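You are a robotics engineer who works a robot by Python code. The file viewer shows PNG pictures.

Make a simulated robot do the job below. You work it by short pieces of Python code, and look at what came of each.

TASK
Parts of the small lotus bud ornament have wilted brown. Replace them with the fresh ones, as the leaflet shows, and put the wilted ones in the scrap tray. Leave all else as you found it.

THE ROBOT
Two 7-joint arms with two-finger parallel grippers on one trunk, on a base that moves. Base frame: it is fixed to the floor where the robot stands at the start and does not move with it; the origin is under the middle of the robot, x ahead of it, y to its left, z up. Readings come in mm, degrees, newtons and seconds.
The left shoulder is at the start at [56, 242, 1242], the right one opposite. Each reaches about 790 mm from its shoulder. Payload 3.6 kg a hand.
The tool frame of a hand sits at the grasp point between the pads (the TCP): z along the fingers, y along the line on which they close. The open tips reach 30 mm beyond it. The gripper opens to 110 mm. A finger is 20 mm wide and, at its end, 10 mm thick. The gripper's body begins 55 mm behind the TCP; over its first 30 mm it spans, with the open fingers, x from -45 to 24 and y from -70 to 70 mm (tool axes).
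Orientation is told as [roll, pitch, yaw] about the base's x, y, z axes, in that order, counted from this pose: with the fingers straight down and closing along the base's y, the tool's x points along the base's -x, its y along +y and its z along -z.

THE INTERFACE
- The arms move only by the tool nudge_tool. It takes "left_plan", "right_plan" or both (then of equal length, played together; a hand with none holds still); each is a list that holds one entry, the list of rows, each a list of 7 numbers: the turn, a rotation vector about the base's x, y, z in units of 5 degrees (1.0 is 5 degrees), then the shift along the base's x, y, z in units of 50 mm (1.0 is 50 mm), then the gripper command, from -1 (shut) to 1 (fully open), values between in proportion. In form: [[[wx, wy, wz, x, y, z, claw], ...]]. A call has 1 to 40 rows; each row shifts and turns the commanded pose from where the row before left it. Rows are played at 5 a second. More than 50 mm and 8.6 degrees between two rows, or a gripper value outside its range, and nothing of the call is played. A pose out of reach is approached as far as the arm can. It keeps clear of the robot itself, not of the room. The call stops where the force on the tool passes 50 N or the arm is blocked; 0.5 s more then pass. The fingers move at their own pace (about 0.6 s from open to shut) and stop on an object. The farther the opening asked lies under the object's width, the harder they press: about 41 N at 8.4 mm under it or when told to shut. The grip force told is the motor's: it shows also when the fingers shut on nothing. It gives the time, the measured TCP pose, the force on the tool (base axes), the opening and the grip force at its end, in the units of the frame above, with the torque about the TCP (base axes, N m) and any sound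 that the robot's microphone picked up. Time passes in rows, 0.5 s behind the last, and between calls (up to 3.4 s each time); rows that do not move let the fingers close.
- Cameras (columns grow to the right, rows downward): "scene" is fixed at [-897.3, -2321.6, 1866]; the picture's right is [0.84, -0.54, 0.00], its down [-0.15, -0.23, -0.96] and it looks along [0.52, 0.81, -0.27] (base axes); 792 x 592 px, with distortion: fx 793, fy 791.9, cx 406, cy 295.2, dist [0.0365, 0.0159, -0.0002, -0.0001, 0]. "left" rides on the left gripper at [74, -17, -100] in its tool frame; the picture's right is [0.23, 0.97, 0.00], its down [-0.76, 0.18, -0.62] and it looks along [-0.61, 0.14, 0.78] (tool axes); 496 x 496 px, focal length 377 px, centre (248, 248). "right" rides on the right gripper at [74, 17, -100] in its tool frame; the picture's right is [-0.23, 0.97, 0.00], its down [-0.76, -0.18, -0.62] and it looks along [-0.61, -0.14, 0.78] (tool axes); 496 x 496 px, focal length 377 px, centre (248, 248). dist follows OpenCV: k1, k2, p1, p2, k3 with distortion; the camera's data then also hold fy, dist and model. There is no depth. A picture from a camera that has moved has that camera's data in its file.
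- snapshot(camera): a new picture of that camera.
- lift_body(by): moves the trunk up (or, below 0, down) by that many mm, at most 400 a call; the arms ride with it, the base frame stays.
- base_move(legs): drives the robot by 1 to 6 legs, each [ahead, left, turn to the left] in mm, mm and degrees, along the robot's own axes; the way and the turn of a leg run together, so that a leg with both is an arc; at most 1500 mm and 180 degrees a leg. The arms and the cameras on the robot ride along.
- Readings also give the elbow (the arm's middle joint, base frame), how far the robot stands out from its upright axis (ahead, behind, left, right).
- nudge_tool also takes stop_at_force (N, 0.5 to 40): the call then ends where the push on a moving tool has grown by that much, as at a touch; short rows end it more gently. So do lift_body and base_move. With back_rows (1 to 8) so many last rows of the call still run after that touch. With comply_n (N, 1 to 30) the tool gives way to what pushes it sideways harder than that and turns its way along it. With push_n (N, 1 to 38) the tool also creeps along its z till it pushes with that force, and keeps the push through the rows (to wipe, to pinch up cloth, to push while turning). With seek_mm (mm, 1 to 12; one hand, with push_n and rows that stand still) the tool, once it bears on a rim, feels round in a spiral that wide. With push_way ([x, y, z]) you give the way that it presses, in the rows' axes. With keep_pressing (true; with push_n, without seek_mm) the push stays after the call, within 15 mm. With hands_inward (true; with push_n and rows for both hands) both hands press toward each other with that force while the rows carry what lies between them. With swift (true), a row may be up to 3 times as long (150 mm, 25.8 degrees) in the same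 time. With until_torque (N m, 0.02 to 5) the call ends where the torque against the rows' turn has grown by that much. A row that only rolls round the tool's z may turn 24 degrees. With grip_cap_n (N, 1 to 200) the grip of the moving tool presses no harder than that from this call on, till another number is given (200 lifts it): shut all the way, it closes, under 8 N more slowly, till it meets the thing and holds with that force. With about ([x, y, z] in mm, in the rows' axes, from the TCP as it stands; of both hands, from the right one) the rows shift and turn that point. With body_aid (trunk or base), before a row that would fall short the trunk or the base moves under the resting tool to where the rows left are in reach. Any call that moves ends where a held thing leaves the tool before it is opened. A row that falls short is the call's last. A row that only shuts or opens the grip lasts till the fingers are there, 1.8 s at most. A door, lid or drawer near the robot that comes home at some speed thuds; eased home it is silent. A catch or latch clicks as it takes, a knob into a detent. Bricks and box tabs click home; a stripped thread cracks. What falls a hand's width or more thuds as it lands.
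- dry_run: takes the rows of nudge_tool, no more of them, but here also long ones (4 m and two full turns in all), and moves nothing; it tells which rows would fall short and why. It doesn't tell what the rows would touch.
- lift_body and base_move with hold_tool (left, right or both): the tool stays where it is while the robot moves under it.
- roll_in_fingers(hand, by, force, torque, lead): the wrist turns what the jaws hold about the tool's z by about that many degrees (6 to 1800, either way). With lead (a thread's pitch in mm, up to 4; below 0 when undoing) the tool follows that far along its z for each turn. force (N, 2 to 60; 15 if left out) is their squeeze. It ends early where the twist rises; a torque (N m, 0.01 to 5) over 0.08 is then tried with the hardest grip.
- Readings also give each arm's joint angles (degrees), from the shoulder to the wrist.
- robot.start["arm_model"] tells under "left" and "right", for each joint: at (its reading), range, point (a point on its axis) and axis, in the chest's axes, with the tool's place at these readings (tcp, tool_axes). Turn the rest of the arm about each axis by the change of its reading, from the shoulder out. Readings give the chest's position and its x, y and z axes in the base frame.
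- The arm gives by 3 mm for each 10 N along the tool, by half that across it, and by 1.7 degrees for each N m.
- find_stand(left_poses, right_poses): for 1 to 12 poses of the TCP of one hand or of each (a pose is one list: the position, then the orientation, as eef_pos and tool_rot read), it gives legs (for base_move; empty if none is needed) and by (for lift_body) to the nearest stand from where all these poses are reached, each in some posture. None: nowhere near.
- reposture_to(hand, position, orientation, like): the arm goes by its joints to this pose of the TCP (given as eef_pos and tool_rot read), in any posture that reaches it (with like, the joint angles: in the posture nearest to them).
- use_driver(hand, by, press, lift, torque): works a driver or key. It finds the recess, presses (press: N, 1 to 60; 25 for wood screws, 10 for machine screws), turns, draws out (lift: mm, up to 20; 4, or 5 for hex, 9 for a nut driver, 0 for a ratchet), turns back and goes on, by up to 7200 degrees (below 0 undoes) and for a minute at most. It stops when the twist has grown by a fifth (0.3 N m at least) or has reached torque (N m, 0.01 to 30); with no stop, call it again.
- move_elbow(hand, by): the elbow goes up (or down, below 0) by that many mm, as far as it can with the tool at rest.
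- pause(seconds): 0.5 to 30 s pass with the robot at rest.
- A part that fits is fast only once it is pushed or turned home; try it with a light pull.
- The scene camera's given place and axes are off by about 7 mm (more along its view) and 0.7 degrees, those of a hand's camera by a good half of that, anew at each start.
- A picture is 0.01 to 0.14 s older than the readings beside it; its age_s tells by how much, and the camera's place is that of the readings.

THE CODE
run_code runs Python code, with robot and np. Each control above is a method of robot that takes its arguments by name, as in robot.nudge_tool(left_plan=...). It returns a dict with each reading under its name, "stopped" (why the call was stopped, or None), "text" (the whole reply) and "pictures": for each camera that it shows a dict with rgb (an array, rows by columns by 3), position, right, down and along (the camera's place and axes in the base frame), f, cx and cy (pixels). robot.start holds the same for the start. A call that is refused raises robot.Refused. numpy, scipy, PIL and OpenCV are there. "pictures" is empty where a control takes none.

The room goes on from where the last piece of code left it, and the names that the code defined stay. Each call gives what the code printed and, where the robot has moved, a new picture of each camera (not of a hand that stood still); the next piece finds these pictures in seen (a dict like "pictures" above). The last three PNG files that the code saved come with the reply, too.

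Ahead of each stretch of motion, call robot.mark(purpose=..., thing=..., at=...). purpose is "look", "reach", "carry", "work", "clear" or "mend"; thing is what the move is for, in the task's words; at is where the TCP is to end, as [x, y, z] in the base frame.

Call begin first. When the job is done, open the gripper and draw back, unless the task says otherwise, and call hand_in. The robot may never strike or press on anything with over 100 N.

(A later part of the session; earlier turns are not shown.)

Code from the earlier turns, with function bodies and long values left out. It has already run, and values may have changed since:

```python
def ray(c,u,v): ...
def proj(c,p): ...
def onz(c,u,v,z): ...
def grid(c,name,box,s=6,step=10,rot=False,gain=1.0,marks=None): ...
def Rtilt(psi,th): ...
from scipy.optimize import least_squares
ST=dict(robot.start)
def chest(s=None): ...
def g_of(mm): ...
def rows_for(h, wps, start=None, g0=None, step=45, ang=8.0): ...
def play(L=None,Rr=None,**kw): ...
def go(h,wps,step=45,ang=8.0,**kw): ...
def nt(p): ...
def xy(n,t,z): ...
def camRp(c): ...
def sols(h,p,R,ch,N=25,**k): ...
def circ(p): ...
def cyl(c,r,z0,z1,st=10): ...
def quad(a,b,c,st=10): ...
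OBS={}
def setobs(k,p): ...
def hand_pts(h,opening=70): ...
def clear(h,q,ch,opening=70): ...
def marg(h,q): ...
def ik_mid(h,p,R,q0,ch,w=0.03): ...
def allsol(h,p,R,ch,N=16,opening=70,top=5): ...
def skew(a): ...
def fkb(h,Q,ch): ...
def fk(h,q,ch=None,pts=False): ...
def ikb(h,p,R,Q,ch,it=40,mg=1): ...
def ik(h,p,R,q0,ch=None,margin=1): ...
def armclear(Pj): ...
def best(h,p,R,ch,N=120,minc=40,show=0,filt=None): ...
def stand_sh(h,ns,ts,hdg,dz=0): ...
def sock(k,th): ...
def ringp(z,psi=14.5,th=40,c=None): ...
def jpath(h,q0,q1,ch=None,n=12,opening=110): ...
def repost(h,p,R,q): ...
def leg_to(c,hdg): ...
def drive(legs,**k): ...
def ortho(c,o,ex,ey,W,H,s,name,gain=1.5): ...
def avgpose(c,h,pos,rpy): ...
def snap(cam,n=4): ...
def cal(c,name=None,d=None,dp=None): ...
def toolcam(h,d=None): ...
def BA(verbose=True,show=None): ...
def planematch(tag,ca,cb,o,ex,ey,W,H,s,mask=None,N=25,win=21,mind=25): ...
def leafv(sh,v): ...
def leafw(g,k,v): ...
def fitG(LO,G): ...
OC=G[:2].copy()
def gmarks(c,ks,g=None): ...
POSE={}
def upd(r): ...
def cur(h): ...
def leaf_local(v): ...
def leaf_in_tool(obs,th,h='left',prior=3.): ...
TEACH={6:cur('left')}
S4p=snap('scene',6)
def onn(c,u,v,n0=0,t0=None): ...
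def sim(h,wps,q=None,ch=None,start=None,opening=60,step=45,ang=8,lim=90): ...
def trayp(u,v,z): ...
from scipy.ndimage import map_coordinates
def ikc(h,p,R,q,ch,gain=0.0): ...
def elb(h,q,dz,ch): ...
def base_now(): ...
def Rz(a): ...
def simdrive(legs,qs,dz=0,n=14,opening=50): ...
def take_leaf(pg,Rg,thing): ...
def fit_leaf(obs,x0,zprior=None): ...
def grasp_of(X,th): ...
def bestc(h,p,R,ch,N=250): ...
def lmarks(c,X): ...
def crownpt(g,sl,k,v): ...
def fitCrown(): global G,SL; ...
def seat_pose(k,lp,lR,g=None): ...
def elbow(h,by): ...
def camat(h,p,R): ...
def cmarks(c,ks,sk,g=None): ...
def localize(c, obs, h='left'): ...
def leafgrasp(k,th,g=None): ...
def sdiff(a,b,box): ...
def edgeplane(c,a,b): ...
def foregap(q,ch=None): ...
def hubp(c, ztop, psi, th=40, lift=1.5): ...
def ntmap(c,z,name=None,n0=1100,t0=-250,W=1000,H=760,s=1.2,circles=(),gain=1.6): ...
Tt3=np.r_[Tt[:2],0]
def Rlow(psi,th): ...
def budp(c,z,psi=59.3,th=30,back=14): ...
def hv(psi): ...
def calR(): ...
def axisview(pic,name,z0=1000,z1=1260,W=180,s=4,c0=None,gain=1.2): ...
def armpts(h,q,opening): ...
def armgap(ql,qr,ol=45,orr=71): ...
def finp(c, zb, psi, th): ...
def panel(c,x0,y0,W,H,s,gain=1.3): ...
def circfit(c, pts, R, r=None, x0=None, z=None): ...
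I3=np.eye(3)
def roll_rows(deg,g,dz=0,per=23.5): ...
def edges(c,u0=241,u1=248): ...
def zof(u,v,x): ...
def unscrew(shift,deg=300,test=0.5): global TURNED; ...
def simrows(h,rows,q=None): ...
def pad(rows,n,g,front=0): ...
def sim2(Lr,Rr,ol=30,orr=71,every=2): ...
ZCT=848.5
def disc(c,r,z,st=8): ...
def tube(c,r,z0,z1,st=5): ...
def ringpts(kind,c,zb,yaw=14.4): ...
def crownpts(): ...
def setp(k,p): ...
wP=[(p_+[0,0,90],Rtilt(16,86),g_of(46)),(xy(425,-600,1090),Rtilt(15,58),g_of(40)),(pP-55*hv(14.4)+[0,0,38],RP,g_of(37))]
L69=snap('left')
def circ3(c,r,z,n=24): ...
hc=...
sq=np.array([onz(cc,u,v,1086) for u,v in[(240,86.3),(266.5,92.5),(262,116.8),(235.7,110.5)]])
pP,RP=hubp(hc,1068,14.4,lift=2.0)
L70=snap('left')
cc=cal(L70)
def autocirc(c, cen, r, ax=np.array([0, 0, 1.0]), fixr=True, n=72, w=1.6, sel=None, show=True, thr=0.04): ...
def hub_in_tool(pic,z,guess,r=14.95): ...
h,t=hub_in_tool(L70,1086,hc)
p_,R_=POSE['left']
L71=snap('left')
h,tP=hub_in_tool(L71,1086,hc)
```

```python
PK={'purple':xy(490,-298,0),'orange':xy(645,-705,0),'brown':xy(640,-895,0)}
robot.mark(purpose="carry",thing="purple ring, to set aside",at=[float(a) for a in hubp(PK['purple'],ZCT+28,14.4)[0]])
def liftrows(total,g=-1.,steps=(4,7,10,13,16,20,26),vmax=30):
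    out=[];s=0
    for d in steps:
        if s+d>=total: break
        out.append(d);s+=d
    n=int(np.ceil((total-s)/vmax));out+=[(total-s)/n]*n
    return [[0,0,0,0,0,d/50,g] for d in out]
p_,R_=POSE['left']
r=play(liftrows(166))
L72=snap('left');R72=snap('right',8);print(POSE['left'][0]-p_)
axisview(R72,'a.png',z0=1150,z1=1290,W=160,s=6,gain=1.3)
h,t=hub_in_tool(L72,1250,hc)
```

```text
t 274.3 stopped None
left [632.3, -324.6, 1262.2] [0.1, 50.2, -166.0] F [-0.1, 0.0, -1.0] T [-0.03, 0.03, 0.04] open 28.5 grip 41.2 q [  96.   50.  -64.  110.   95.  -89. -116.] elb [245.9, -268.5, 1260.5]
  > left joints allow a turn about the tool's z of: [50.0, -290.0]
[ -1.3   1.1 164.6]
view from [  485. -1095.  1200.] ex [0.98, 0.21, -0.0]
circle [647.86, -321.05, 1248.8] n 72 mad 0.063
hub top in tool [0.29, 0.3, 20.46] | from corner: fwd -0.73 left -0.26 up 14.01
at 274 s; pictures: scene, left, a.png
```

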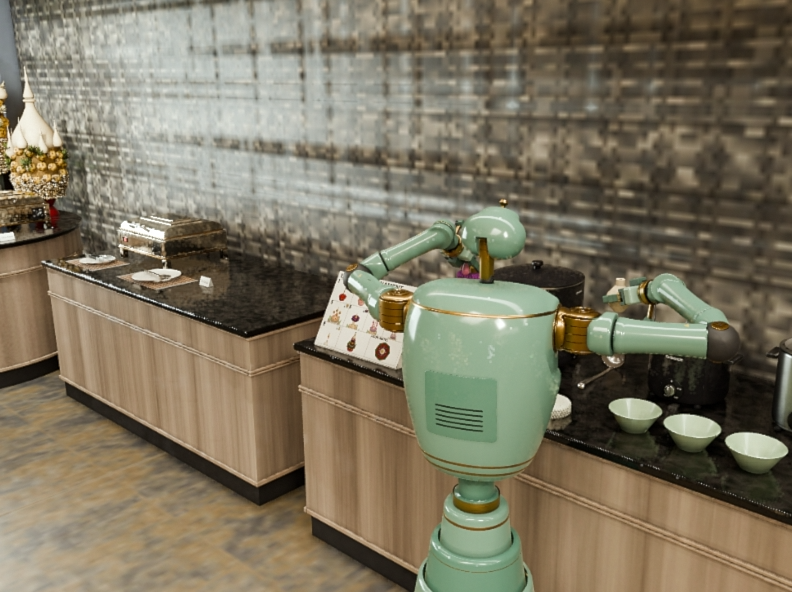

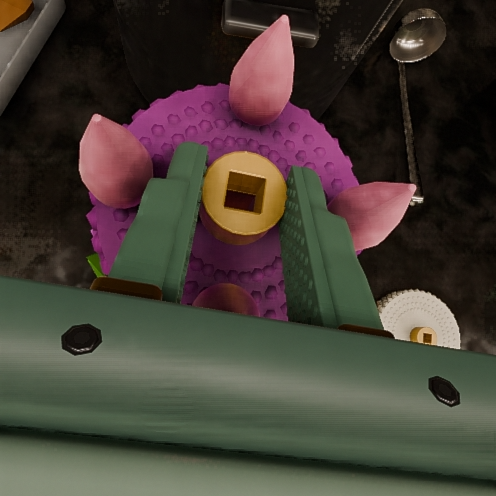

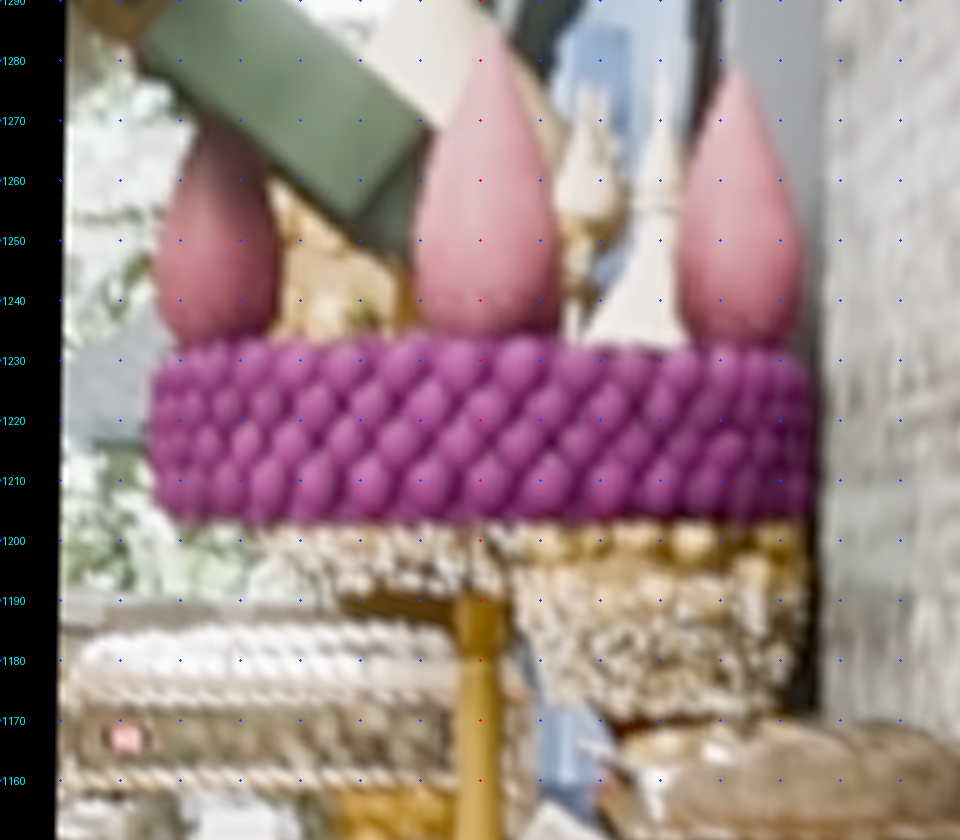

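```python
TEACH['purple_top']=POSE['left'];LPT,RPT=L72,R72;OBS.pop('purple')
print(list(OBS))
pkP,RkP=hubp(PK['purple'],ZCT+29.5,14.4,lift=2.5);print(nt(pkP))
p_,R_=POSE['left']
wk=[(xy(490,-400,1265),RP,None),(pkP+[0,0,270]-10*Tt3,RP,None),(pkP+[0,0,60],RP,None),(pkP+[0,0,12],RP,None,25)]
q=sim('left',wk+[(pkP,RP,None)],opening=30,lim=70)
print([np.round(nt(x)).tolist() for x in fk('left',q,chest(),True)[2][[1,3,5]]])
pO,RO_=hubp(OC,1010,14.4,lift=2)
sim('left',[(pkP+[0,0,75]-30*hv(14.4),RP,None),(xy(420,-400,1080),RP,None),(pO-55*hv(14.4)+[0,0,45],RP,None),(pO,RP,None)],q=q,opening=38,lim=50)
```

```text
['leaflet', 'pot', 'counter', 'crown', 'rod', 'finial', 'brown', 'orange', 'white']
[ 473.5 -297.4  907.4]
[ 490. -400. 1265.] 3 r q [  93.   60.  -59.  105.  101.  -85. -133.] err 0.0 dq 6 E [ 105. -307. 1250.] {'rod': (46, 'hand')}
[ 473. -307. 1177.] 3 r q [  78.   70.  -57.   98.  100.  -66. -156.] err 0.0 dq 9 E [  50. -298. 1219.] {}
[ 473. -297.  967.] 5 r q [  58.   67.  -69.   90.   83.  -31. -171.] err 0.0 dq 8 E [  49. -307. 1163.] {'leaflet': (62, 'hand'), 'crown': (57, 'hand')}
[ 473. -297.  919.] 2 r q [  76.   64. -101.   84.   82.  -13. -171.] err 0.0 dq 19 E [  77. -306. 1184.] {'leaflet': (54, 'hand'), 'counter': (51, 'hand'), 'crown': (49, 'hand')}
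[ 473. -297.  907.] 1 r q [  78.   63. -106.   83.   81.   -9. -171.] err 0.0 dq 5 E [  85. -308. 1185.] {'leaflet': (52, 'hand'), 'counter': (39, 'hand'), 'crown': (50, 'hand')}
[[23.0, -609.0, 1244.0], [85.0, -308.0, 1185.0], [328.0, -292.0, 1030.0]]
[ 443. -296.  982.] 2 r q [  85.   74. -103.   97.   82.  -20. -166.] err 0.0 dq 8 E [  32. -297. 1217.] {}
[ 420. -400. 1080.] 4 r q [  94.   80.  -96.  124.   68.  -46. -129.] err 0.0 dq 14 E [   5. -296. 1238.] {'crown': (43, 'hand')}
[ 459. -489. 1084.] 3 r q [  93.   64.  -95.  127.   60.  -61. -105.] err 0.0 dq 9 E [  89. -303. 1234.] {'rod': (48, 'hand'), 'orange': (36, 'hand')}
[ 514. -491. 1039.] 2 r q [  88.   54.  -96.  114.   53.  -54. -106.] err 0.0 dq 7 E [ 137. -319. 1213.] {'rod': (15, 'hand'), 'brown': (48, 'hand'), 'orange': (2, 'hand')}
at 274 s; pictures: none, as the robot has not moved
```

```python
for hd_ in(30,38,46):
    print(hd_);pkP,RkP=hubp(PK['purple'],ZCT+29.5,hd_,lift=2.5)
    wk=[(xy(490,-400,1265),Rtilt((14.4+hd_)/2,40),None),(pkP+[0,0,270]-10*Tt3,RkP,None),(pkP+[0,0,60],RkP,None),(pkP+[0,0,12],RkP,None,25)]
    q=sim('left',wk+[(pkP,RkP,None)],opening=36,lim=70)
```

```text
30
[ 490. -400. 1265.] 3 r q [  95.   59.  -62.  107.   96.  -89. -120.] err 0.0 dq 3 E [ 110. -308. 1255.] {'rod': (46, 'hand')}
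[ 474. -312. 1177.] 3 r q [  82.   69.  -62.  105.   84.  -72. -127.] err 0.0 dq 6 E [  57. -298. 1224.] {}
[ 474. -302.  967.] 5 r q [  58.   66.  -69.   97.   50.  -41. -124.] err 0.0 dq 7 E [  53. -309. 1159.] {'leaflet': (61, 'hand'), 'crown': (35, 'hand')}
[ 474. -302.  919.] 2 r q [  53.   63.  -70.   92.   42.  -35. -123.] err 0.0 dq 4 E [  60. -317. 1137.] {'leaflet': (55, 'hand'), 'counter': (51, 'hand'), 'crown': (31, 'hand'), 'brown': (68, 'hand')}
[ 474. -302.  907.] 1 r q [  52.   62.  -69.   90.   40.  -34. -122.] err 0.0 dq 2 E [  62. -319. 1131.] {'leaflet': (55, 'hand'), 'counter': (39, 'hand'), 'crown': (31, 'hand'), 'brown': (66, 'hand')}
38
[ 490. -400. 1265.] 3 r q [  96.   59.  -63.  108.   94.  -91. -114.] err 0.0 dq 3 E [ 114. -310. 1258.] {'rod': (46, 'hand')}
[ 475. -314. 1177.] 3 r q [  84.   68.  -65.  108.   79.  -79. -113.] err 0.0 dq 5 E [  67. -299. 1227.] {}
[ 475. -304.  967.] 5 r q [  60.   65.  -73.   99.   43.  -50. -107.] err 0.0 dq 7 E [  62. -310. 1159.] {'leaflet': (63, 'hand'), 'crown': (23, 'hand'), 'orange': (62, 'hand')}
[ 475. -304.  919.] 2 r q [  55.   61.  -73.   94.   35.  -44. -104.] err 0.0 dq 4 E [  69. -318. 1138.] {'leaflet': (56, 'hand'), 'counter': (51, 'hand'), 'crown': (23, 'hand'), 'brown': (58, 'hand'), 'orange': (62, 'hand')}
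[ 475. -304.  907.] 1 r q [  54.   60.  -73.   92.   33.  -43. -104.] err 0.0 dq 2 E [  71. -321. 1132.] {'leaflet': (55, 'hand'), 'counter': (39, 'hand'), 'crown': (23, 'hand'), 'brown': (57, 'hand'), 'orange': (63, 'hand')}
46
[ 490. -400. 1265.] 3 r q [  97.   58.  -65.  109.   93.  -94. -108.] err 0.0 dq 3 E [ 119. -311. 1261.] {'rod': (46, 'hand')}
[ 476. -316. 1177.] 3 r q [  87.   65.  -68.  109.   76.  -87. -100.] err 0.0 dq 6 E [  82. -302. 1230.] {}
[ 476. -306.  967.] 5 r q [ 63.  62. -76. 101.  41. -59. -93.] err 0.0 dq 7 E [  76. -312. 1159.] {'leaflet': (65, 'hand'), 'crown': (14, 'hand'), 'brown': (57, 'hand'), 'orange': (53, 'hand')}
[ 476. -306.  919.] 2 r q [ 59.  59. -78.  95.  33. -54. -90.] err 0.0 dq 4 E [  82. -320. 1139.] {'leaflet': (57, 'hand'), 'counter': (50, 'hand'), 'crown': (13, 'hand'), 'brown': (49, 'hand'), 'orange': (54, 'hand')}
[ 476. -306.  907.] 1 r q [ 58.  58. -78.  94.  31. -53. -89.] err 0.0 dq 2 E [  84. -323. 1133.] {'leaflet': (56, 'hand'), 'counter': (39, 'hand'), 'crown': (12, 'hand'), 'brown': (48, 'hand'), 'orange': (54, 'hand')}
at 274 s; pictures: none, as the robot has not moved
```

```python
pkP,RkP=hubp(PK['purple'],ZCT+29.5,30,lift=2.5)
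wk=[(xy(500,-440,1268),Rtilt(18,40),None,30),(xy(485,-345,1235),Rtilt(25,40),None),(pkP+[0,0,230],RkP,None),(pkP+[0,0,60],RkP,None),(pkP+[0,0,12],RkP,None,25)]
sim('left',wk,opening=30,lim=40)
r=go('left',wk)
L73=snap('left');print(POSE['left'][0]-pkP)
p_,R_=POSE['left']
if abs((POSE['left'][0]-pkP)[2]-12)<5 and np.linalg.norm((POSE['left'][0]-pkP)[:2])<8:
    r=go('left',[(p_+[0,0,-7],RkP,None,3.5),(p_+[0,0,-20],RkP,None,2.6)],stop_at_force=3.5)
    print(POSE['left'][0]-pkP)
L74=snap('left');print(sdiff(S4p,snap('scene'),(335,300,375,350)))
```

```text
[ 500. -440. 1268.] 2 r q [  96.   55.  -62.  108.   97.  -89. -119.] err 0.0 dq 3 E [ 131. -315. 1258.] {}
[ 485. -345. 1235.] 3 r q [  89.   64.  -61.  104.   93.  -82. -128.] err 0.0 dq 3 E [  84. -302. 1241.] {}
[ 474. -302. 1137.] 3 r q [  76.   70.  -63.  105.   79.  -65. -130.] err 0.0 dq 6 E [  49. -298. 1213.] {}
[ 474. -302.  967.] 4 r q [  57.   66.  -69.   97.   50.  -41. -125.] err 0.0 dq 7 E [  52. -309. 1158.] {'crown': (35, 'hand')}
[ 474. -302.  919.] 2 r q [  52.   62.  -69.   92.   42.  -35. -123.] err 0.0 dq 4 E [  60. -317. 1136.] {'crown': (31, 'hand')}
t 278.3 stopped None
left [542.5, -155.2, 922.9] [0.3, 49.7, -149.4] F [-0.2, -1.1, -0.6] T [0.0, -0.01, 0.03] open 28.6 grip 40.7 q [  52.   62.  -67.   92.   44.  -36. -124.] elb [147.1, -287.6, 1133.4]
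  > left joints allow a turn about the tool's z of: [120.0, -360.0]
[ 2.4 -0.4 15.5]
t 280.2 stopped stopped in row 7 (left hand): the force on the tool changed by as much as was asked; the commanded pose now lies on the row's line, as far along as the tool got
left [540.4, -154.5, 906.5] [0.1, 50.2, -150.1] F [0.4, 0.3, -1.4] T [-0.02, 0.0, -0.01] open 28.6 grip 40.7 q [  50.   61.  -67.   90.   41.  -33. -124.] elb [148.5, -293.1, 1124.5]
  > left joints allow a turn about the tool's z of: [120.0, -360.0]
  > stopped in row 7 (left hand): the force on the tool changed by as much as was asked; the commanded pose now lies on the row's line, as far along as the tool got
[ 0.3  0.3 -0.9]
[-0.28, -0.4]
at 280 s; pictures: scene, left
```

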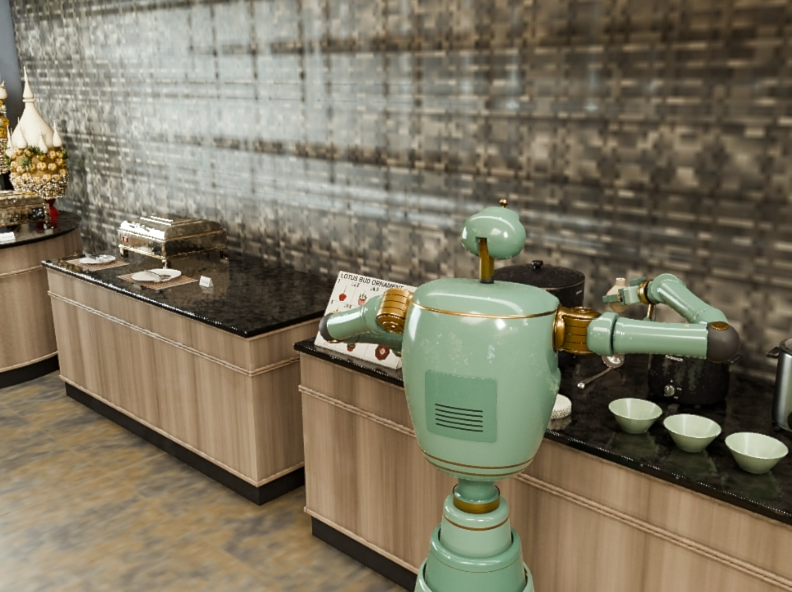

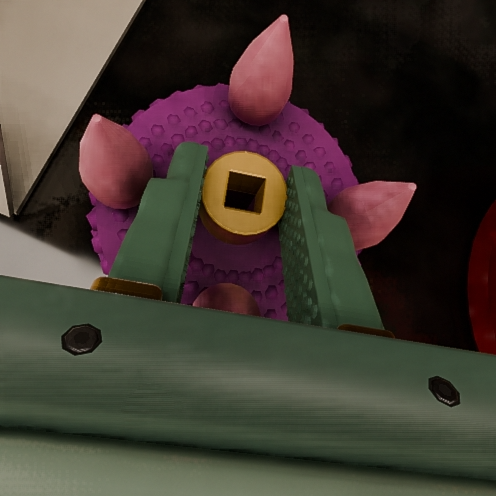

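```python
TEACH['purple_park']=POSE['left'];p_,R_=POSE['left'];PURC=p_+R_@np.array([0.3,0.3,20.5]);print(PURC)
setp('purple',ringpts('purple',PURC,ZCT,30))
hc=np.array([647.8,-321.3,1039]);pO,RP=hubp(hc,1019,14.4,lift=0)
wO=[(p_+[0,0,55]-8*hv(30),R_,None,28),(xy(440,-350,1050),Rtilt(24,40),None),(pO-55*hv(14.4)+[0,0,42],RP,None)]
q=sim('left',wO+[(pO-12*hv(14.4)+[0,0,22],RP,None),(pO,RP,None)],opening=37,lim=45)
robot.mark(purpose="reach",thing="orange ring",at=[float(a) for a in pO])
r=play([[0.]*6+[g_of(37.5)]]+rows_for('left',wO,g0=g_of(37.5),step=40))
L75=snap('left');cc=cal(L75);h,t=hub_in_tool(L75,1039,hc)
grid(L75,'a.png',(110,0,390,260),4,gain=1.3,marks=proj(cc,np.r_[circ3(h,14.95,h[2]),circ3(hc,14.95,999)]))
```

```text
[ 554.4 -146.8  893.6]
[ 466. -303.  962.] 2 r q [  54.   67.  -67.   98.   49.  -40. -124.] err 0.0 dq 5 E [  45. -310. 1155.] {'crown': (33, 'hand'), 'purple': (12, 'hand')}
[ 440. -350. 1050.] 3 r q [  62.   75.  -65.  115.   62.  -51. -126.] err 0.0 dq 6 E [  16. -300. 1196.] {}
[ 458. -489. 1088.] 4 r q [  68.   62.  -65.  128.   65.  -72. -112.] err 0.0 dq 5 E [  84. -310. 1176.] {'orange': (29, 'hand')}
[ 501. -491. 1068.] 2 r q [  68.   55.  -66.  118.   62.  -69. -116.] err 0.0 dq 5 E [ 118. -323. 1160.] {'rod': (16, 'hand'), 'orange': (13, 'hand')}
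[ 513. -491. 1046.] 1 r q [  66.   53.  -67.  114.   58.  -66. -117.] err 0.0 dq 4 E [ 125. -329. 1148.] {'rod': (14, 'hand'), 'orange': (4, 'hand')}
t 283.5 stopped None
left [578.3, -338.7, 1087.1] [-0.2, 49.8, -165.7] F [-0.9, -0.2, 0.0] T [-0.01, 0.01, -0.01] open 37.4 grip 0.1 q [  68.   62.  -64.  128.   65.  -72. -112.] elb [168.7, -275.4, 1176.3]
  > left joints allow a turn about the tool's z of: [60.0, -320.0]
circle [649.12, -321.38, 1035.85] n 61 mad 0.098
hub top in tool [7.92, 0.27, 88.41] | from corner: fwd 56.18 left -0.28 up -24.02
at 284 s; pictures: scene, left, a.png
```

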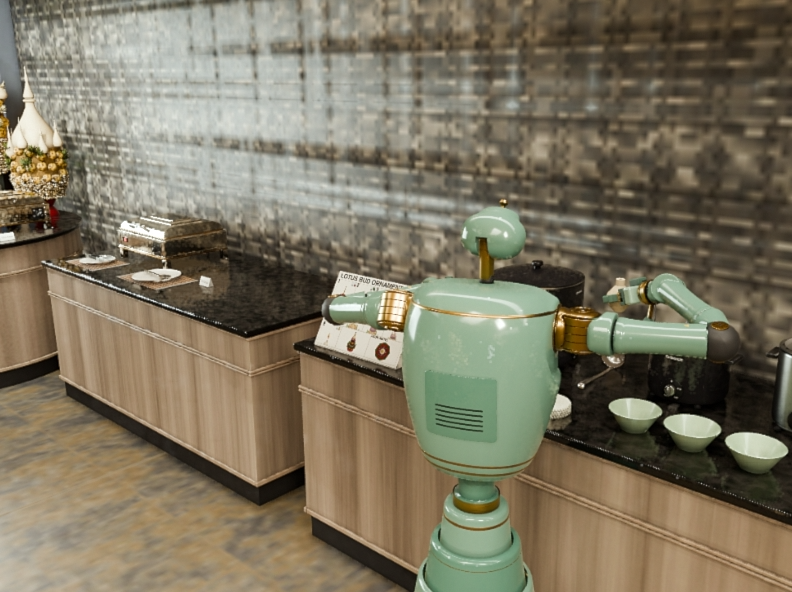

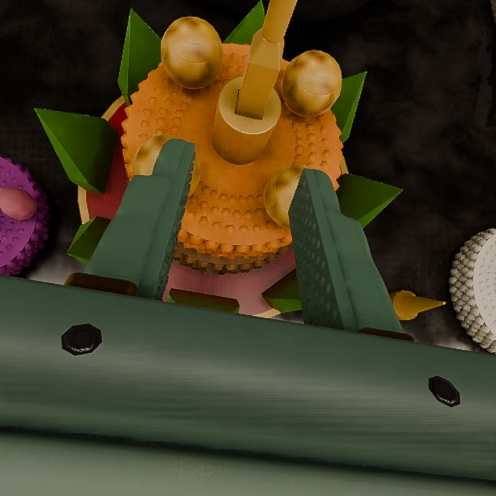

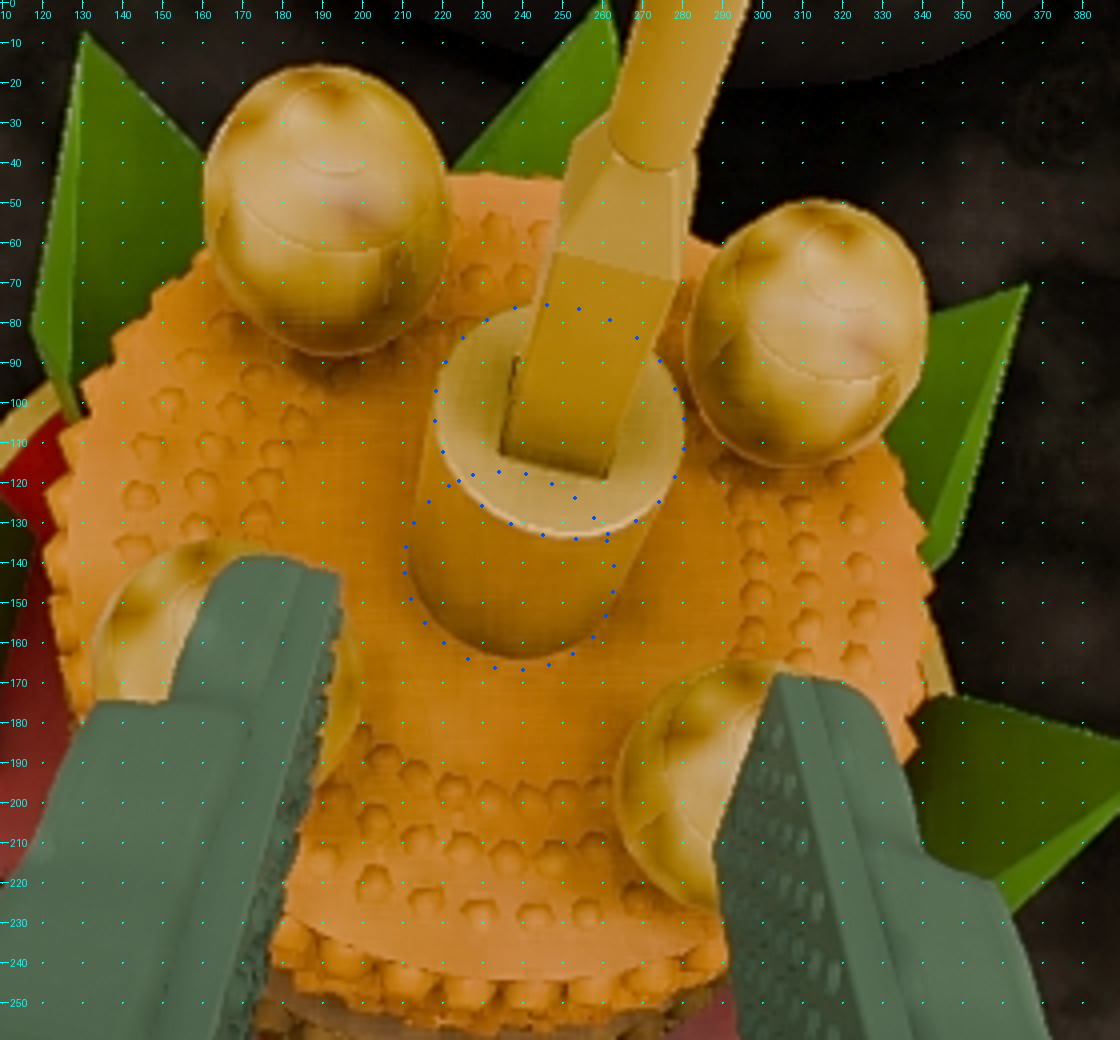

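```python
hc=np.array([648.2,-321.4,1038]);pO,RP=hubp(hc,1019,14.4,lift=0)
r=go('left',[(pO-12*hv(14.4)+[0,0,22],RP,None,25),(pO+[0,0,7],RP,None,15),(pO,RP,None,8)])
L76=snap('left');h,t=hub_in_tool(L76,1038,hc)
grid(L76,'a.png',(110,40,390,290),4,gain=1.3,marks=proj(cal(L76),circ3(h,14.95,h[2])))
```

```text
t 284.9 stopped None
left [633.2, -324.2, 1045.8] [-0.2, 49.8, -165.7] F [-0.1, 0.2, -0.4] T [0.01, 0.03, -0.02] open 37.4 grip 0.2 q [  65.   52.  -67.  114.   58.  -67. -117.] elb [214.6, -281.9, 1144.4]
  > left joints allow a turn about the tool's z of: [60.0, -340.0]
circle [648.27, -321.79, 1038.03] n 57 mad 0.108
hub top in tool [3.78, 0.75, 16.79] | from corner: fwd -1.19 left -0.75 up 19.05
at 285 s; pictures: scene, left, a.png
```

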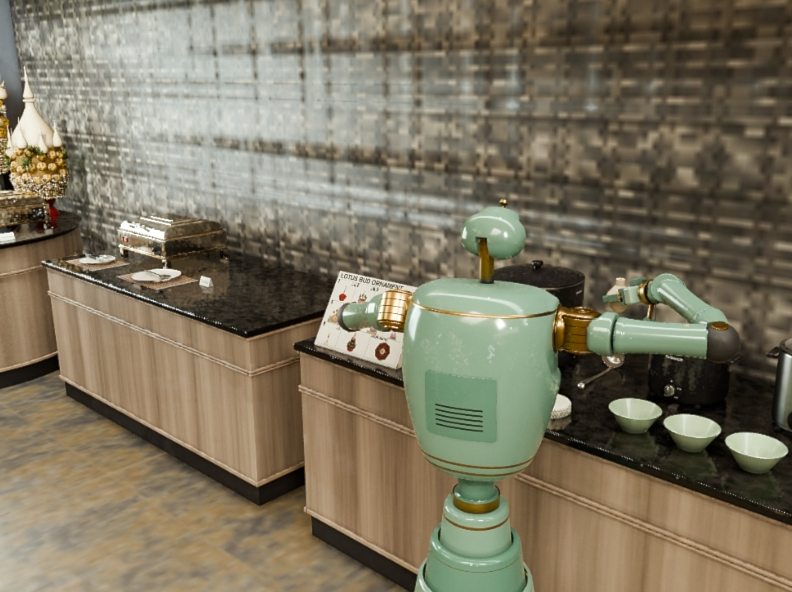

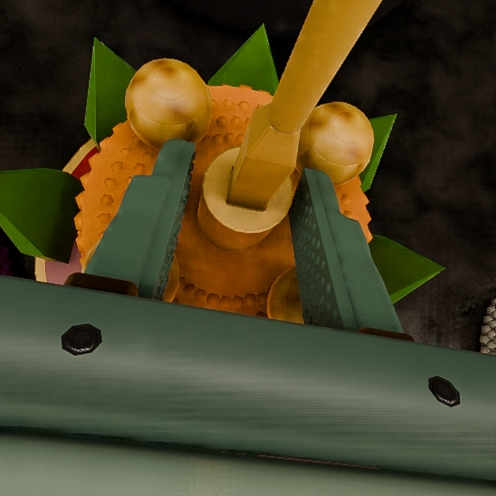

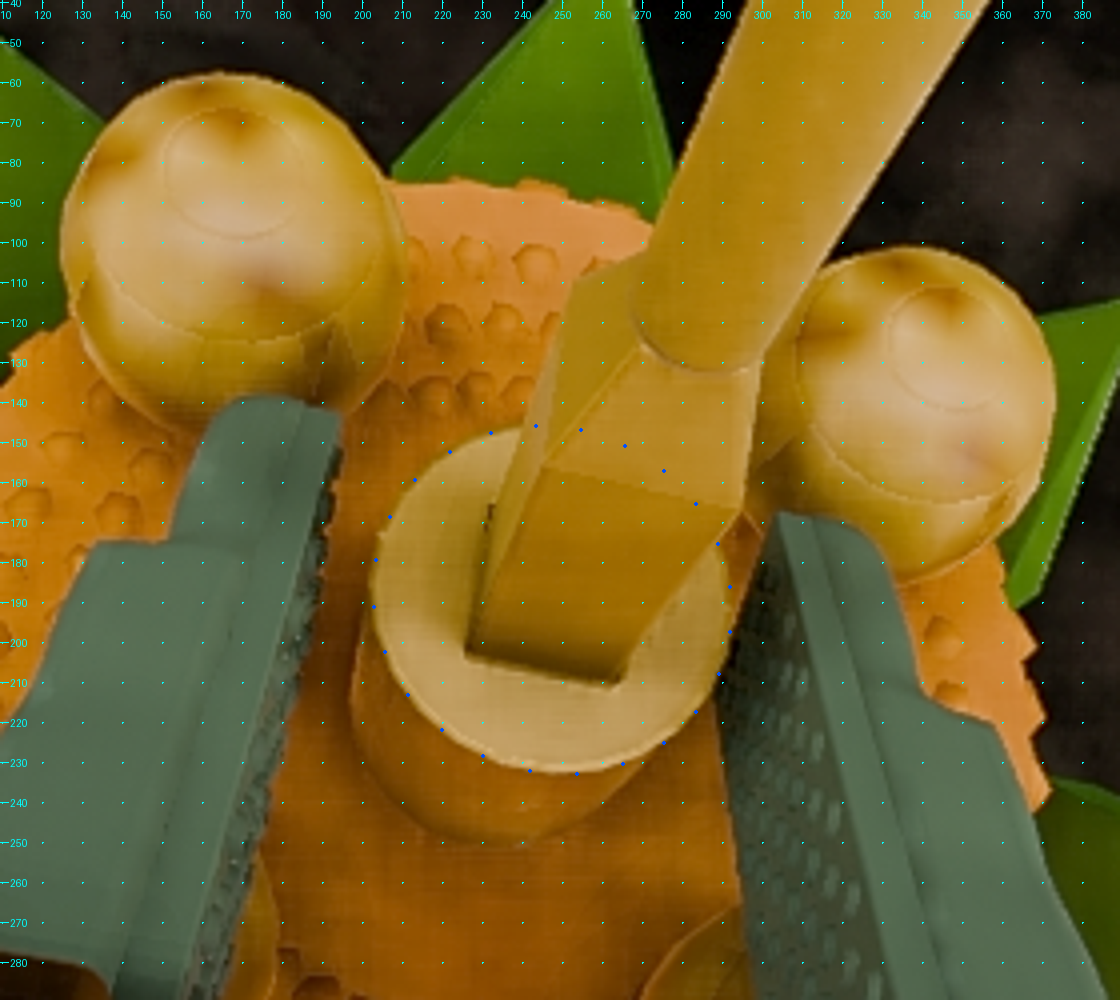

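```python
p_,R_=POSE['left']
r=play(rows_for('left',[(p_+0.5*R_[:,1],R_,g_of(36))])+[[0.]*6+[-1.]])
L77=snap('left');TEACH['orange']=POSE['left'];h,tO=hub_in_tool(L77,1038,hc)
F=np.array(r['left_force'])
if np.linalg.norm(F)<6 and 27<r['left_opening']<30:
    robot.mark(purpose="carry",thing="orange ring, to set aside",at=[float(a) for a in hubp(PK['orange'],ZCT+50,35,lift=0)[0]])
    p_,R_=POSE['left'];d=np.r_[F[:2]*(np.linalg.norm(F)>2)/8,0]
    r=go('left',[(p_+d+[0,0,4],R_,None),(p_+d+[0,0,90],R_,None,9)],stop_at_force=11)
    print(POSE['left'][0]-p_)
L78=snap('left');h,t=hub_in_tool(L78,POSE['left'][0][2]-8,hc)
```

```text
t 285.7 stopped None
left [633.6, -325.9, 1044.7] [0.1, 50.0, -165.4] F [-0.4, 1.4, 1.7] T [0.03, -0.03, 0.01] open 28.8 grip 41.0 q [  65.   52.  -67.  114.   58.  -67. -117.] elb [214.6, -281.9, 1144.4]
  > left joints allow a turn about the tool's z of: [60.0, -340.0]
circle [649.44, -322.54, 1035.95] n 58 mad 0.074
hub top in tool [3.59, 0.7, 17.7] | from corner: fwd -0.69 left -0.64 up 18.32
t 289.7 stopped None
left [634.4, -325.7, 1135.2] [0.1, 49.9, -165.5] F [-1.5, 1.1, -2.6] T [0.03, 0.06, 0.02] open 28.8 grip 40.5 q [  77.   52.  -64.  116.   74.  -78. -116.] elb [229.8, -270.9, 1188.6]
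  > left joints allow a turn about the tool's z of: [60.0, -300.0]
[ 0.8  0.2 90.5]
circle [649.03, -323.08, 1127.28] n 64 mad 0.078
hub top in tool [3.82, 0.72, 17.46] | from corner: fwd -0.68 left -0.69 up 18.66
at 290 s; pictures: scene, left
```

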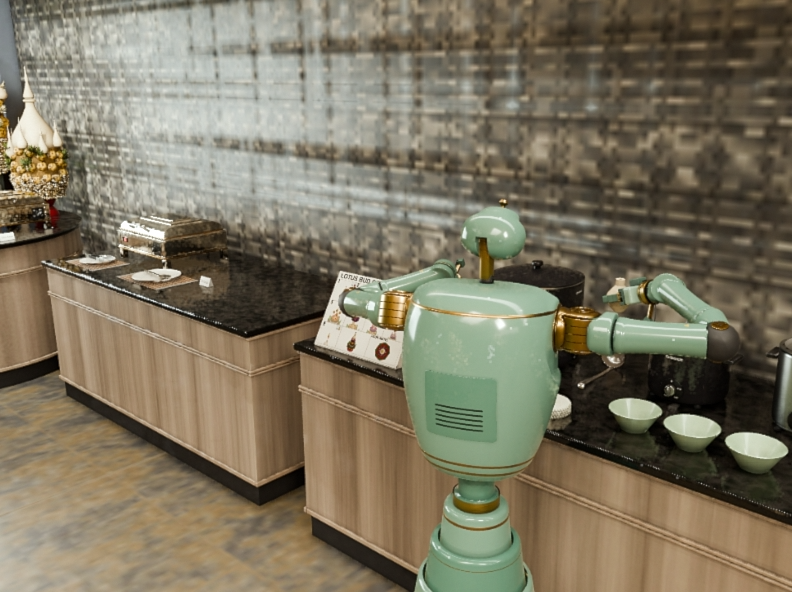

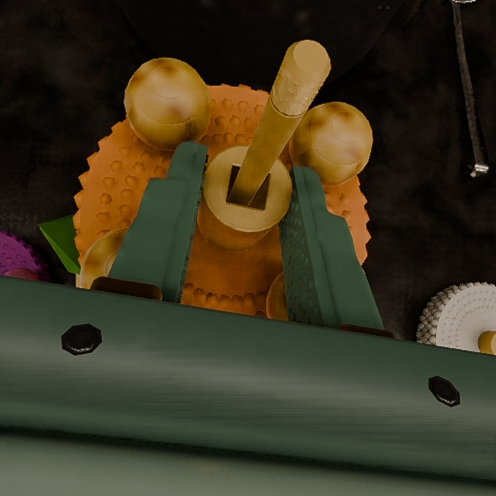

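```python
OBS.pop('orange');setp('ladle',np.r_[tube(xy(725,-790,0),12,848,870),[xy(n,-790,860+(n-725)*0.1) for n in range(725,960,5)]]);setp('bowl',np.r_[tube(xy(545,-1068,0),80,908,912),tube(xy(545,-1068,0),55,875,880)])
p_,R_=POSE['left'];ptop=p_+[0,0,147]
pkO,RkO=hubp(PK['orange'],ZCT+50.5,33,lift=0);print(nt(pkO))
wk=[(ptop,R_,None,30),(xy(545,-560,1283),Rtilt(18,40),None,35),(xy(605,-680,1200),Rtilt(28,40),None),(pkO+[0,0,130],RkO,None),(pkO+[0,0,50],RkO,None),(pkO+[0,0,12],RkO,None,20)]
q=None
for w in wk:
    q=sim('left',[w],q=q,opening=30,lim=60);print('    gap',armgap(q,np.array(ST['right_joint angles']),30,71))
```

```text
[ 629.1 -709.7  925.9]
[ 516. -492. 1282.] 5 r q [  97.   47.  -61.  108.   98.  -94. -115.] err 0.0 dq 5 E [ 170. -333. 1263.] {'rod': (10, 'hand')}
    gap (383, [23.0, -609.0, 1244.0])
[ 545. -560. 1283.] 3 r q [ 101.   36.  -66.  105.   93.  -99. -101.] err 0.0 dq 5 E [ 223. -371. 1280.] {}
    gap (329, [475.0, -627.0, 1291.0])
[ 605. -680. 1200.] 4 r q [  98.   12.  -78.   92.   77. -103.  -77.] err 0.0 dq 7 E [ 305. -474. 1261.] {}
    gap (183, [519.0, -764.0, 1232.0])
[ 629. -710. 1056.] 4 r q [ 85.   3. -88.  82.  58. -94. -71.] err 0.0 dq 5 E [ 317. -519. 1187.] {}
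    gap (165, [490.0, -751.0, 1178.0])
[ 629. -710.  976.] 2 r q [ 78.   2. -94.  76.  48. -85. -70.] err 0.0 dq 5 E [ 310. -529. 1149.] {}
    gap (195, [490.0, -751.0, 1098.0])
[ 629. -710.  938.] 2 r q [ 75.   1. -97.  71.  43. -80. -69.] err 0.0 dq 3 E [ 307. -538. 1131.] {}
    gap (216, [490.0, -751.0, 1060.0])
at 290 s; pictures: none, as the robot has not moved
```

```python
r=play(liftrows(147,steps=(10,18,26)))
L79=snap('left');R79=snap('right',8);TEACH['orange_top']=POSE['left'];h,t=hub_in_tool(L79,POSE['left'][0][2]-8,hc)
axisview(R79,'a.png',z0=1150,z1=1290,W=160,s=6,gain=1.3)
if POSE['left'][0][2]>1279:
    r=go('left',wk[1:]);L80=snap('left');d=POSE['left'][0]-pkO;print(d)
    if abs(d[2]-12)<5 and np.linalg.norm(d[:2])<8:
        p_,R_=POSE['left']
        r=go('left',[(p_+[0,0,-7],RkO,None,3.5),(p_+[0,0,-20],RkO,None,2.6)],stop_at_force=3.5);print(POSE['left'][0]-pkO)
L81=snap('left')
```

```text
t 291.6 stopped None
left [634.4, -325.6, 1282.5] [0.3, 49.9, -165.5] F [-0.6, 0.8, -1.9] T [0.02, 0.02, -0.03] open 28.8 grip 41.1 q [  97.   48.  -60.  108.   98.  -94. -115.] elb [259.3, -271.1, 1263.5]
  > left joints allow a turn about the tool's z of: [60.0, -290.0]
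circle [648.82, -322.53, 1274.72] n 72 mad 0.089
hub top in tool [4.41, 0.49, 16.58] | from corner: fwd -0.98 left -0.42 up 19.67
view from [  485. -1095.  1200.] ex [0.98, 0.21, -0.0]
t 295.1 stopped None
left [802.7, -504.8, 937.9] [-0.5, 50.0, -147.6] F [-0.4, 0.0, -2.2] T [-0.02, -0.01, 0.0] open 28.8 grip 40.9 q [ 75.   1. -96.  73.  43. -81. -69.] elb [444.0, -429.9, 1129.0]
  > left joints allow a turn about the tool's z of: [130.0, -200.0]
[-2.1 -3.  12. ]
t 297.1 stopped stopped in row 7 (left hand): the force on the tool changed by as much as was asked; the commanded pose now lies on the row's line, as far along as the tool got
left [805.1, -502.6, 920.4] [0.4, 50.2, -146.5] F [0.0, -0.1, -1.6] T [-0.03, 0.01, 0.01] open 28.8 grip 40.8 q [ 73.   0. -97.  70.  41. -78. -69.] elb [446.1, -436.6, 1122.1]
  > left joints allow a turn about the tool's z of: [130.0, -200.0]
  > stopped in row 7 (left hand): the force on the tool changed by as much as was asked; the commanded pose now lies on the row's line, as far along as the tool got
[ 0.3 -0.8 -5.5]
at 297 s; pictures: scene, left, a.png
```

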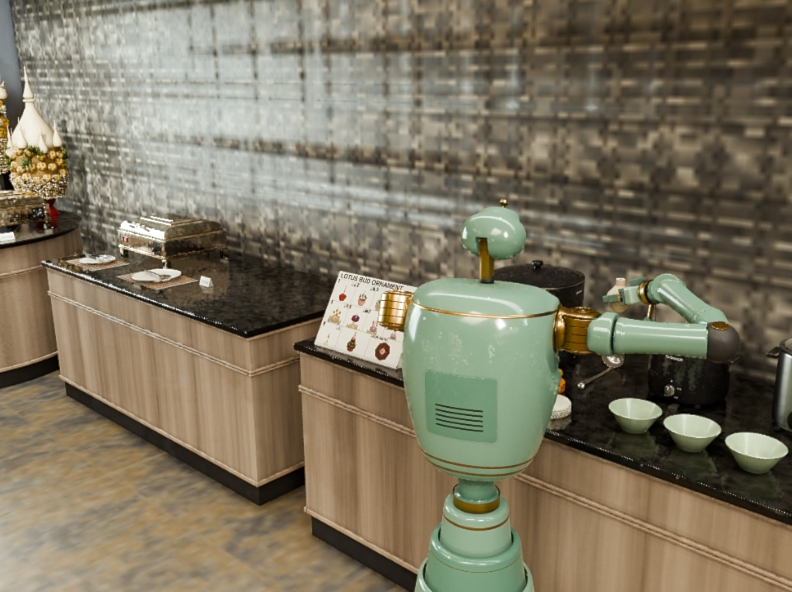

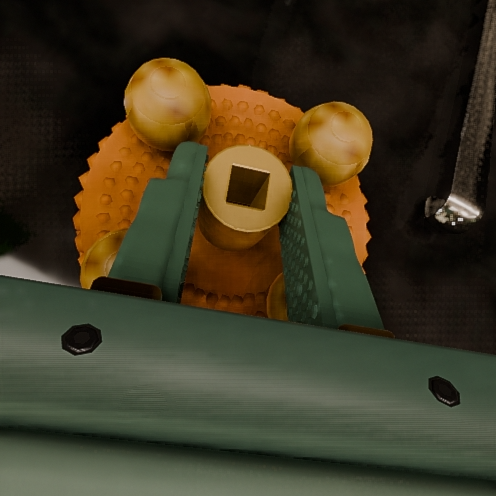

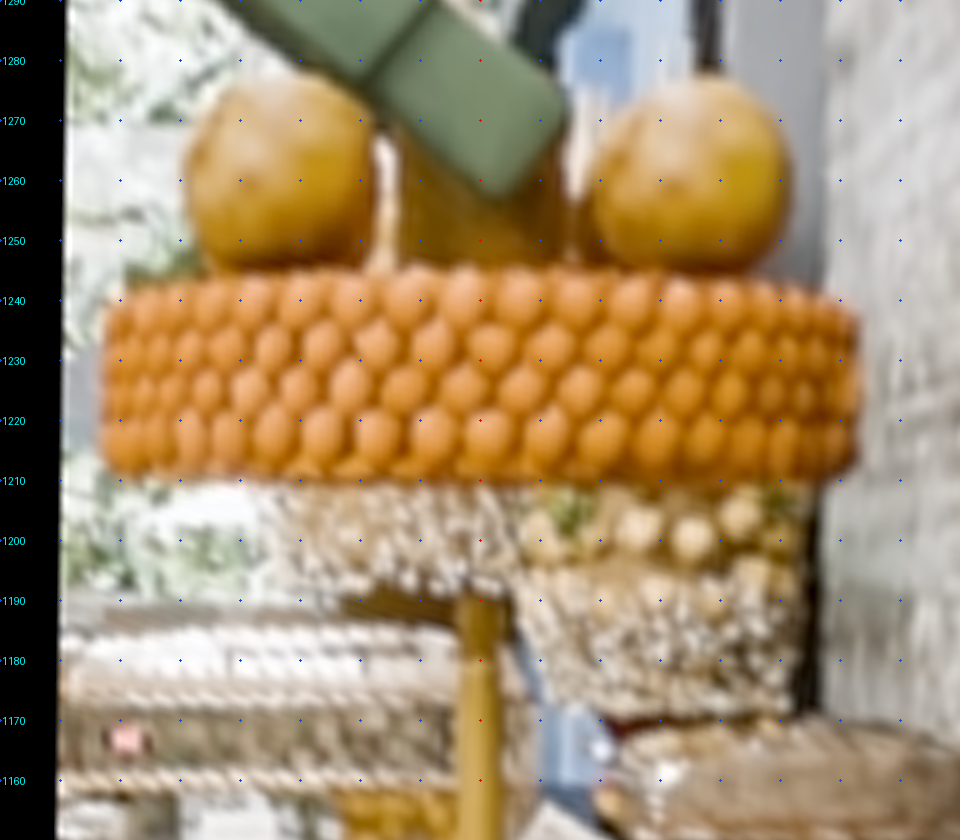

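```python
TEACH['orange_park']=POSE['left'];p_,R_=POSE['left'];ORC=p_+R_@np.array([4.,0.5,17.]);print(ORC)
setp('orange',ringpts('orange',ORC,ZCT-2,33))
hc=np.array([648.3,-321.8,972.5]);pB,RP=hubp(hc,954.5,14.4,lift=3)
wB=[(p_+[0,0,60]-10*hv(33),R_,None,30),(xy(520,-640,1060),Rtilt(24,40),None),(xy(455,-540,1060),RP,None),(pB-50*hv(14.4)+[0,0,50],RP,None,30)]
q=sim('left',wB+[(pB-10*hv(14.4)+[0,0,22],RP,None),(pB,RP,None)],opening=40,lim=45)
robot.mark(purpose="reach",thing="wilted brown ring",at=[float(a) for a in pB])
r=play([[0.]*6+[g_of(40)]]+rows_for('left',wB,g0=g_of(40),step=40))
L82=snap('left');cc=cal(L82);h,t=hub_in_tool(L82,972.5,hc)
grid(L82,'a.png',(110,0,390,260),4,gain=1.3,marks=proj(cc,np.r_[circ3(h,14.95,h[2]),circ3(hc,14.95,954.5)]))
```

```text
[ 818.5 -494.5  912.6]
[ 620. -713.  980.] 3 r q [ 78.   3. -93.  79.  48. -88. -68.] err 0.0 dq 4 E [ 308. -526. 1145.] {'orange': (8, 'hand')}
[ 520. -640. 1060.] 4 r q [ 84.  29. -89. 118.  58. -96. -70.] err 0.0 dq 12 E [ 248. -399. 1185.] {}
[ 455. -540. 1060.] 3 r q [ 83.  57. -89. 131.  53. -71. -94.] err 0.0 dq 10 E [ 122. -315. 1202.] {}
[ 464. -490. 1034.] 2 r q [  80.   62.  -90.  124.   50.  -58. -104.] err 0.0 dq 7 E [  93. -308. 1199.] {'rod': (41, 'hand')}
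[ 504. -492. 1006.] 2 r q [  78.   55.  -91.  114.   47.  -54. -106.] err 0.0 dq 5 E [ 127. -321. 1183.] {'crown': (25, 'hand'), 'rod': (16, 'hand'), 'brown': (19, 'hand')}
[ 514. -492.  984.] 1 r q [  76.   53.  -91.  110.   43.  -51. -106.] err 0.0 dq 4 E [ 136. -327. 1172.] {'crown': (12, 'hand'), 'rod': (15, 'hand'), 'brown': (5, 'hand')}
t 300.5 stopped None
left [584.6, -339.4, 1035.2] [-0.2, 50.1, -165.5] F [-0.7, -0.6, -0.2] T [-0.01, 0.0, 0.03] open 39.7 grip 0.1 q [  79.   62.  -88.  125.   50.  -59. -104.] elb [175.7, -271.3, 1195.2]
  > left joints allow a turn about the tool's z of: [100.0, -330.0]
circle [650.01, -322.32, 969.19] n 59 mad 0.088
hub top in tool [-7.04, -0.15, 94.17] | from corner: fwd 51.15 left 0.14 up -38.87
at 301 s; pictures: scene, left, a.png
```

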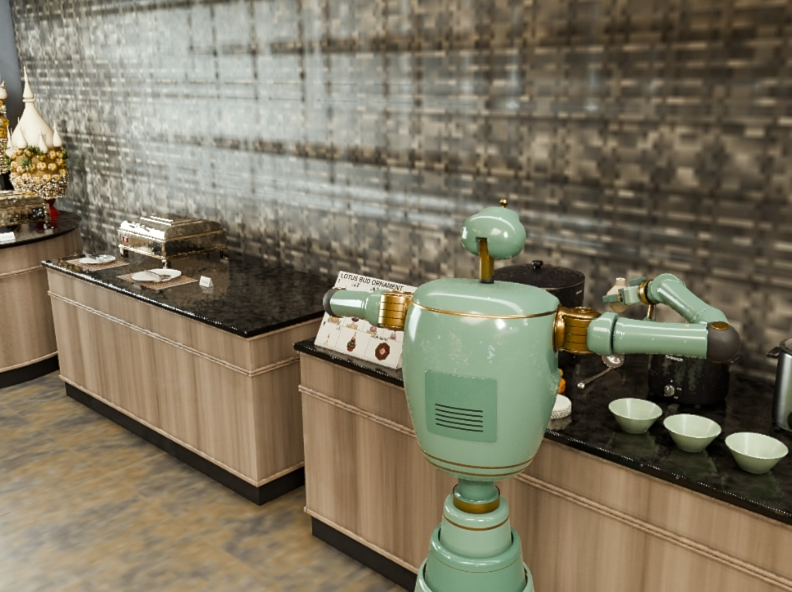

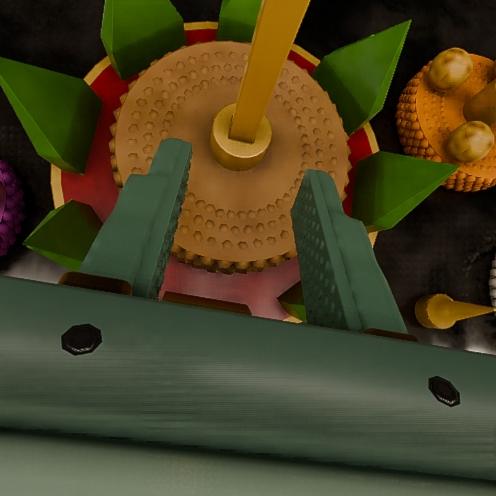

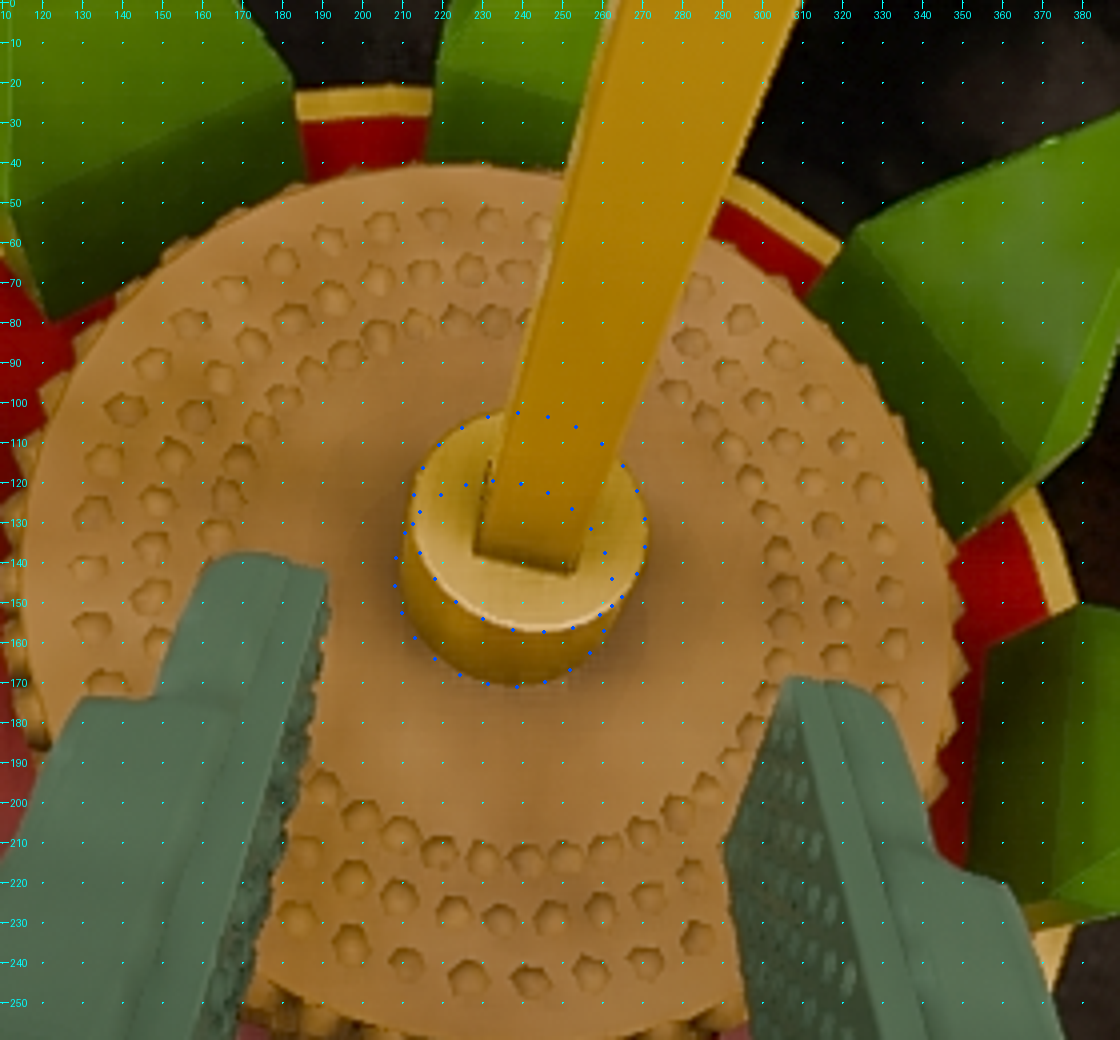

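```python
hc=np.array([648.6,-321.9,972]);pB,RP=hubp(hc,954.5,14.4,lift=3)
r=go('left',[(pB-10*hv(14.4)+[0,0,24],RP,None,25),(pB+[0,0,8],RP,None,12),(pB,RP,None,5)])
L83=snap('left');h,t=hub_in_tool(L83,972,hc)
grid(L83,'a.png',(110,40,390,290),4,gain=1.3,marks=proj(cal(L83),circ3(h,14.95,h[2])))
```

```text
t 302.1 stopped None
left [631.4, -325.3, 985.2] [0.2, 49.8, -165.7] F [-0.4, 0.0, 2.7] T [0.06, -0.02, -0.04] open 39.7 grip 0.2 q [  76.   53.  -91.  110.   44.  -51. -107.] elb [222.1, -273.5, 1172.6]
  > left joints allow a turn about the tool's z of: [110.0, -350.0]
circle [648.7, -321.6, 973.27] n 57 mad 0.088
hub top in tool [2.56, 0.3, 20.73] | from corner: fwd 1.02 left -0.22 up 15.58
at 302 s; pictures: scene, left, a.png
```

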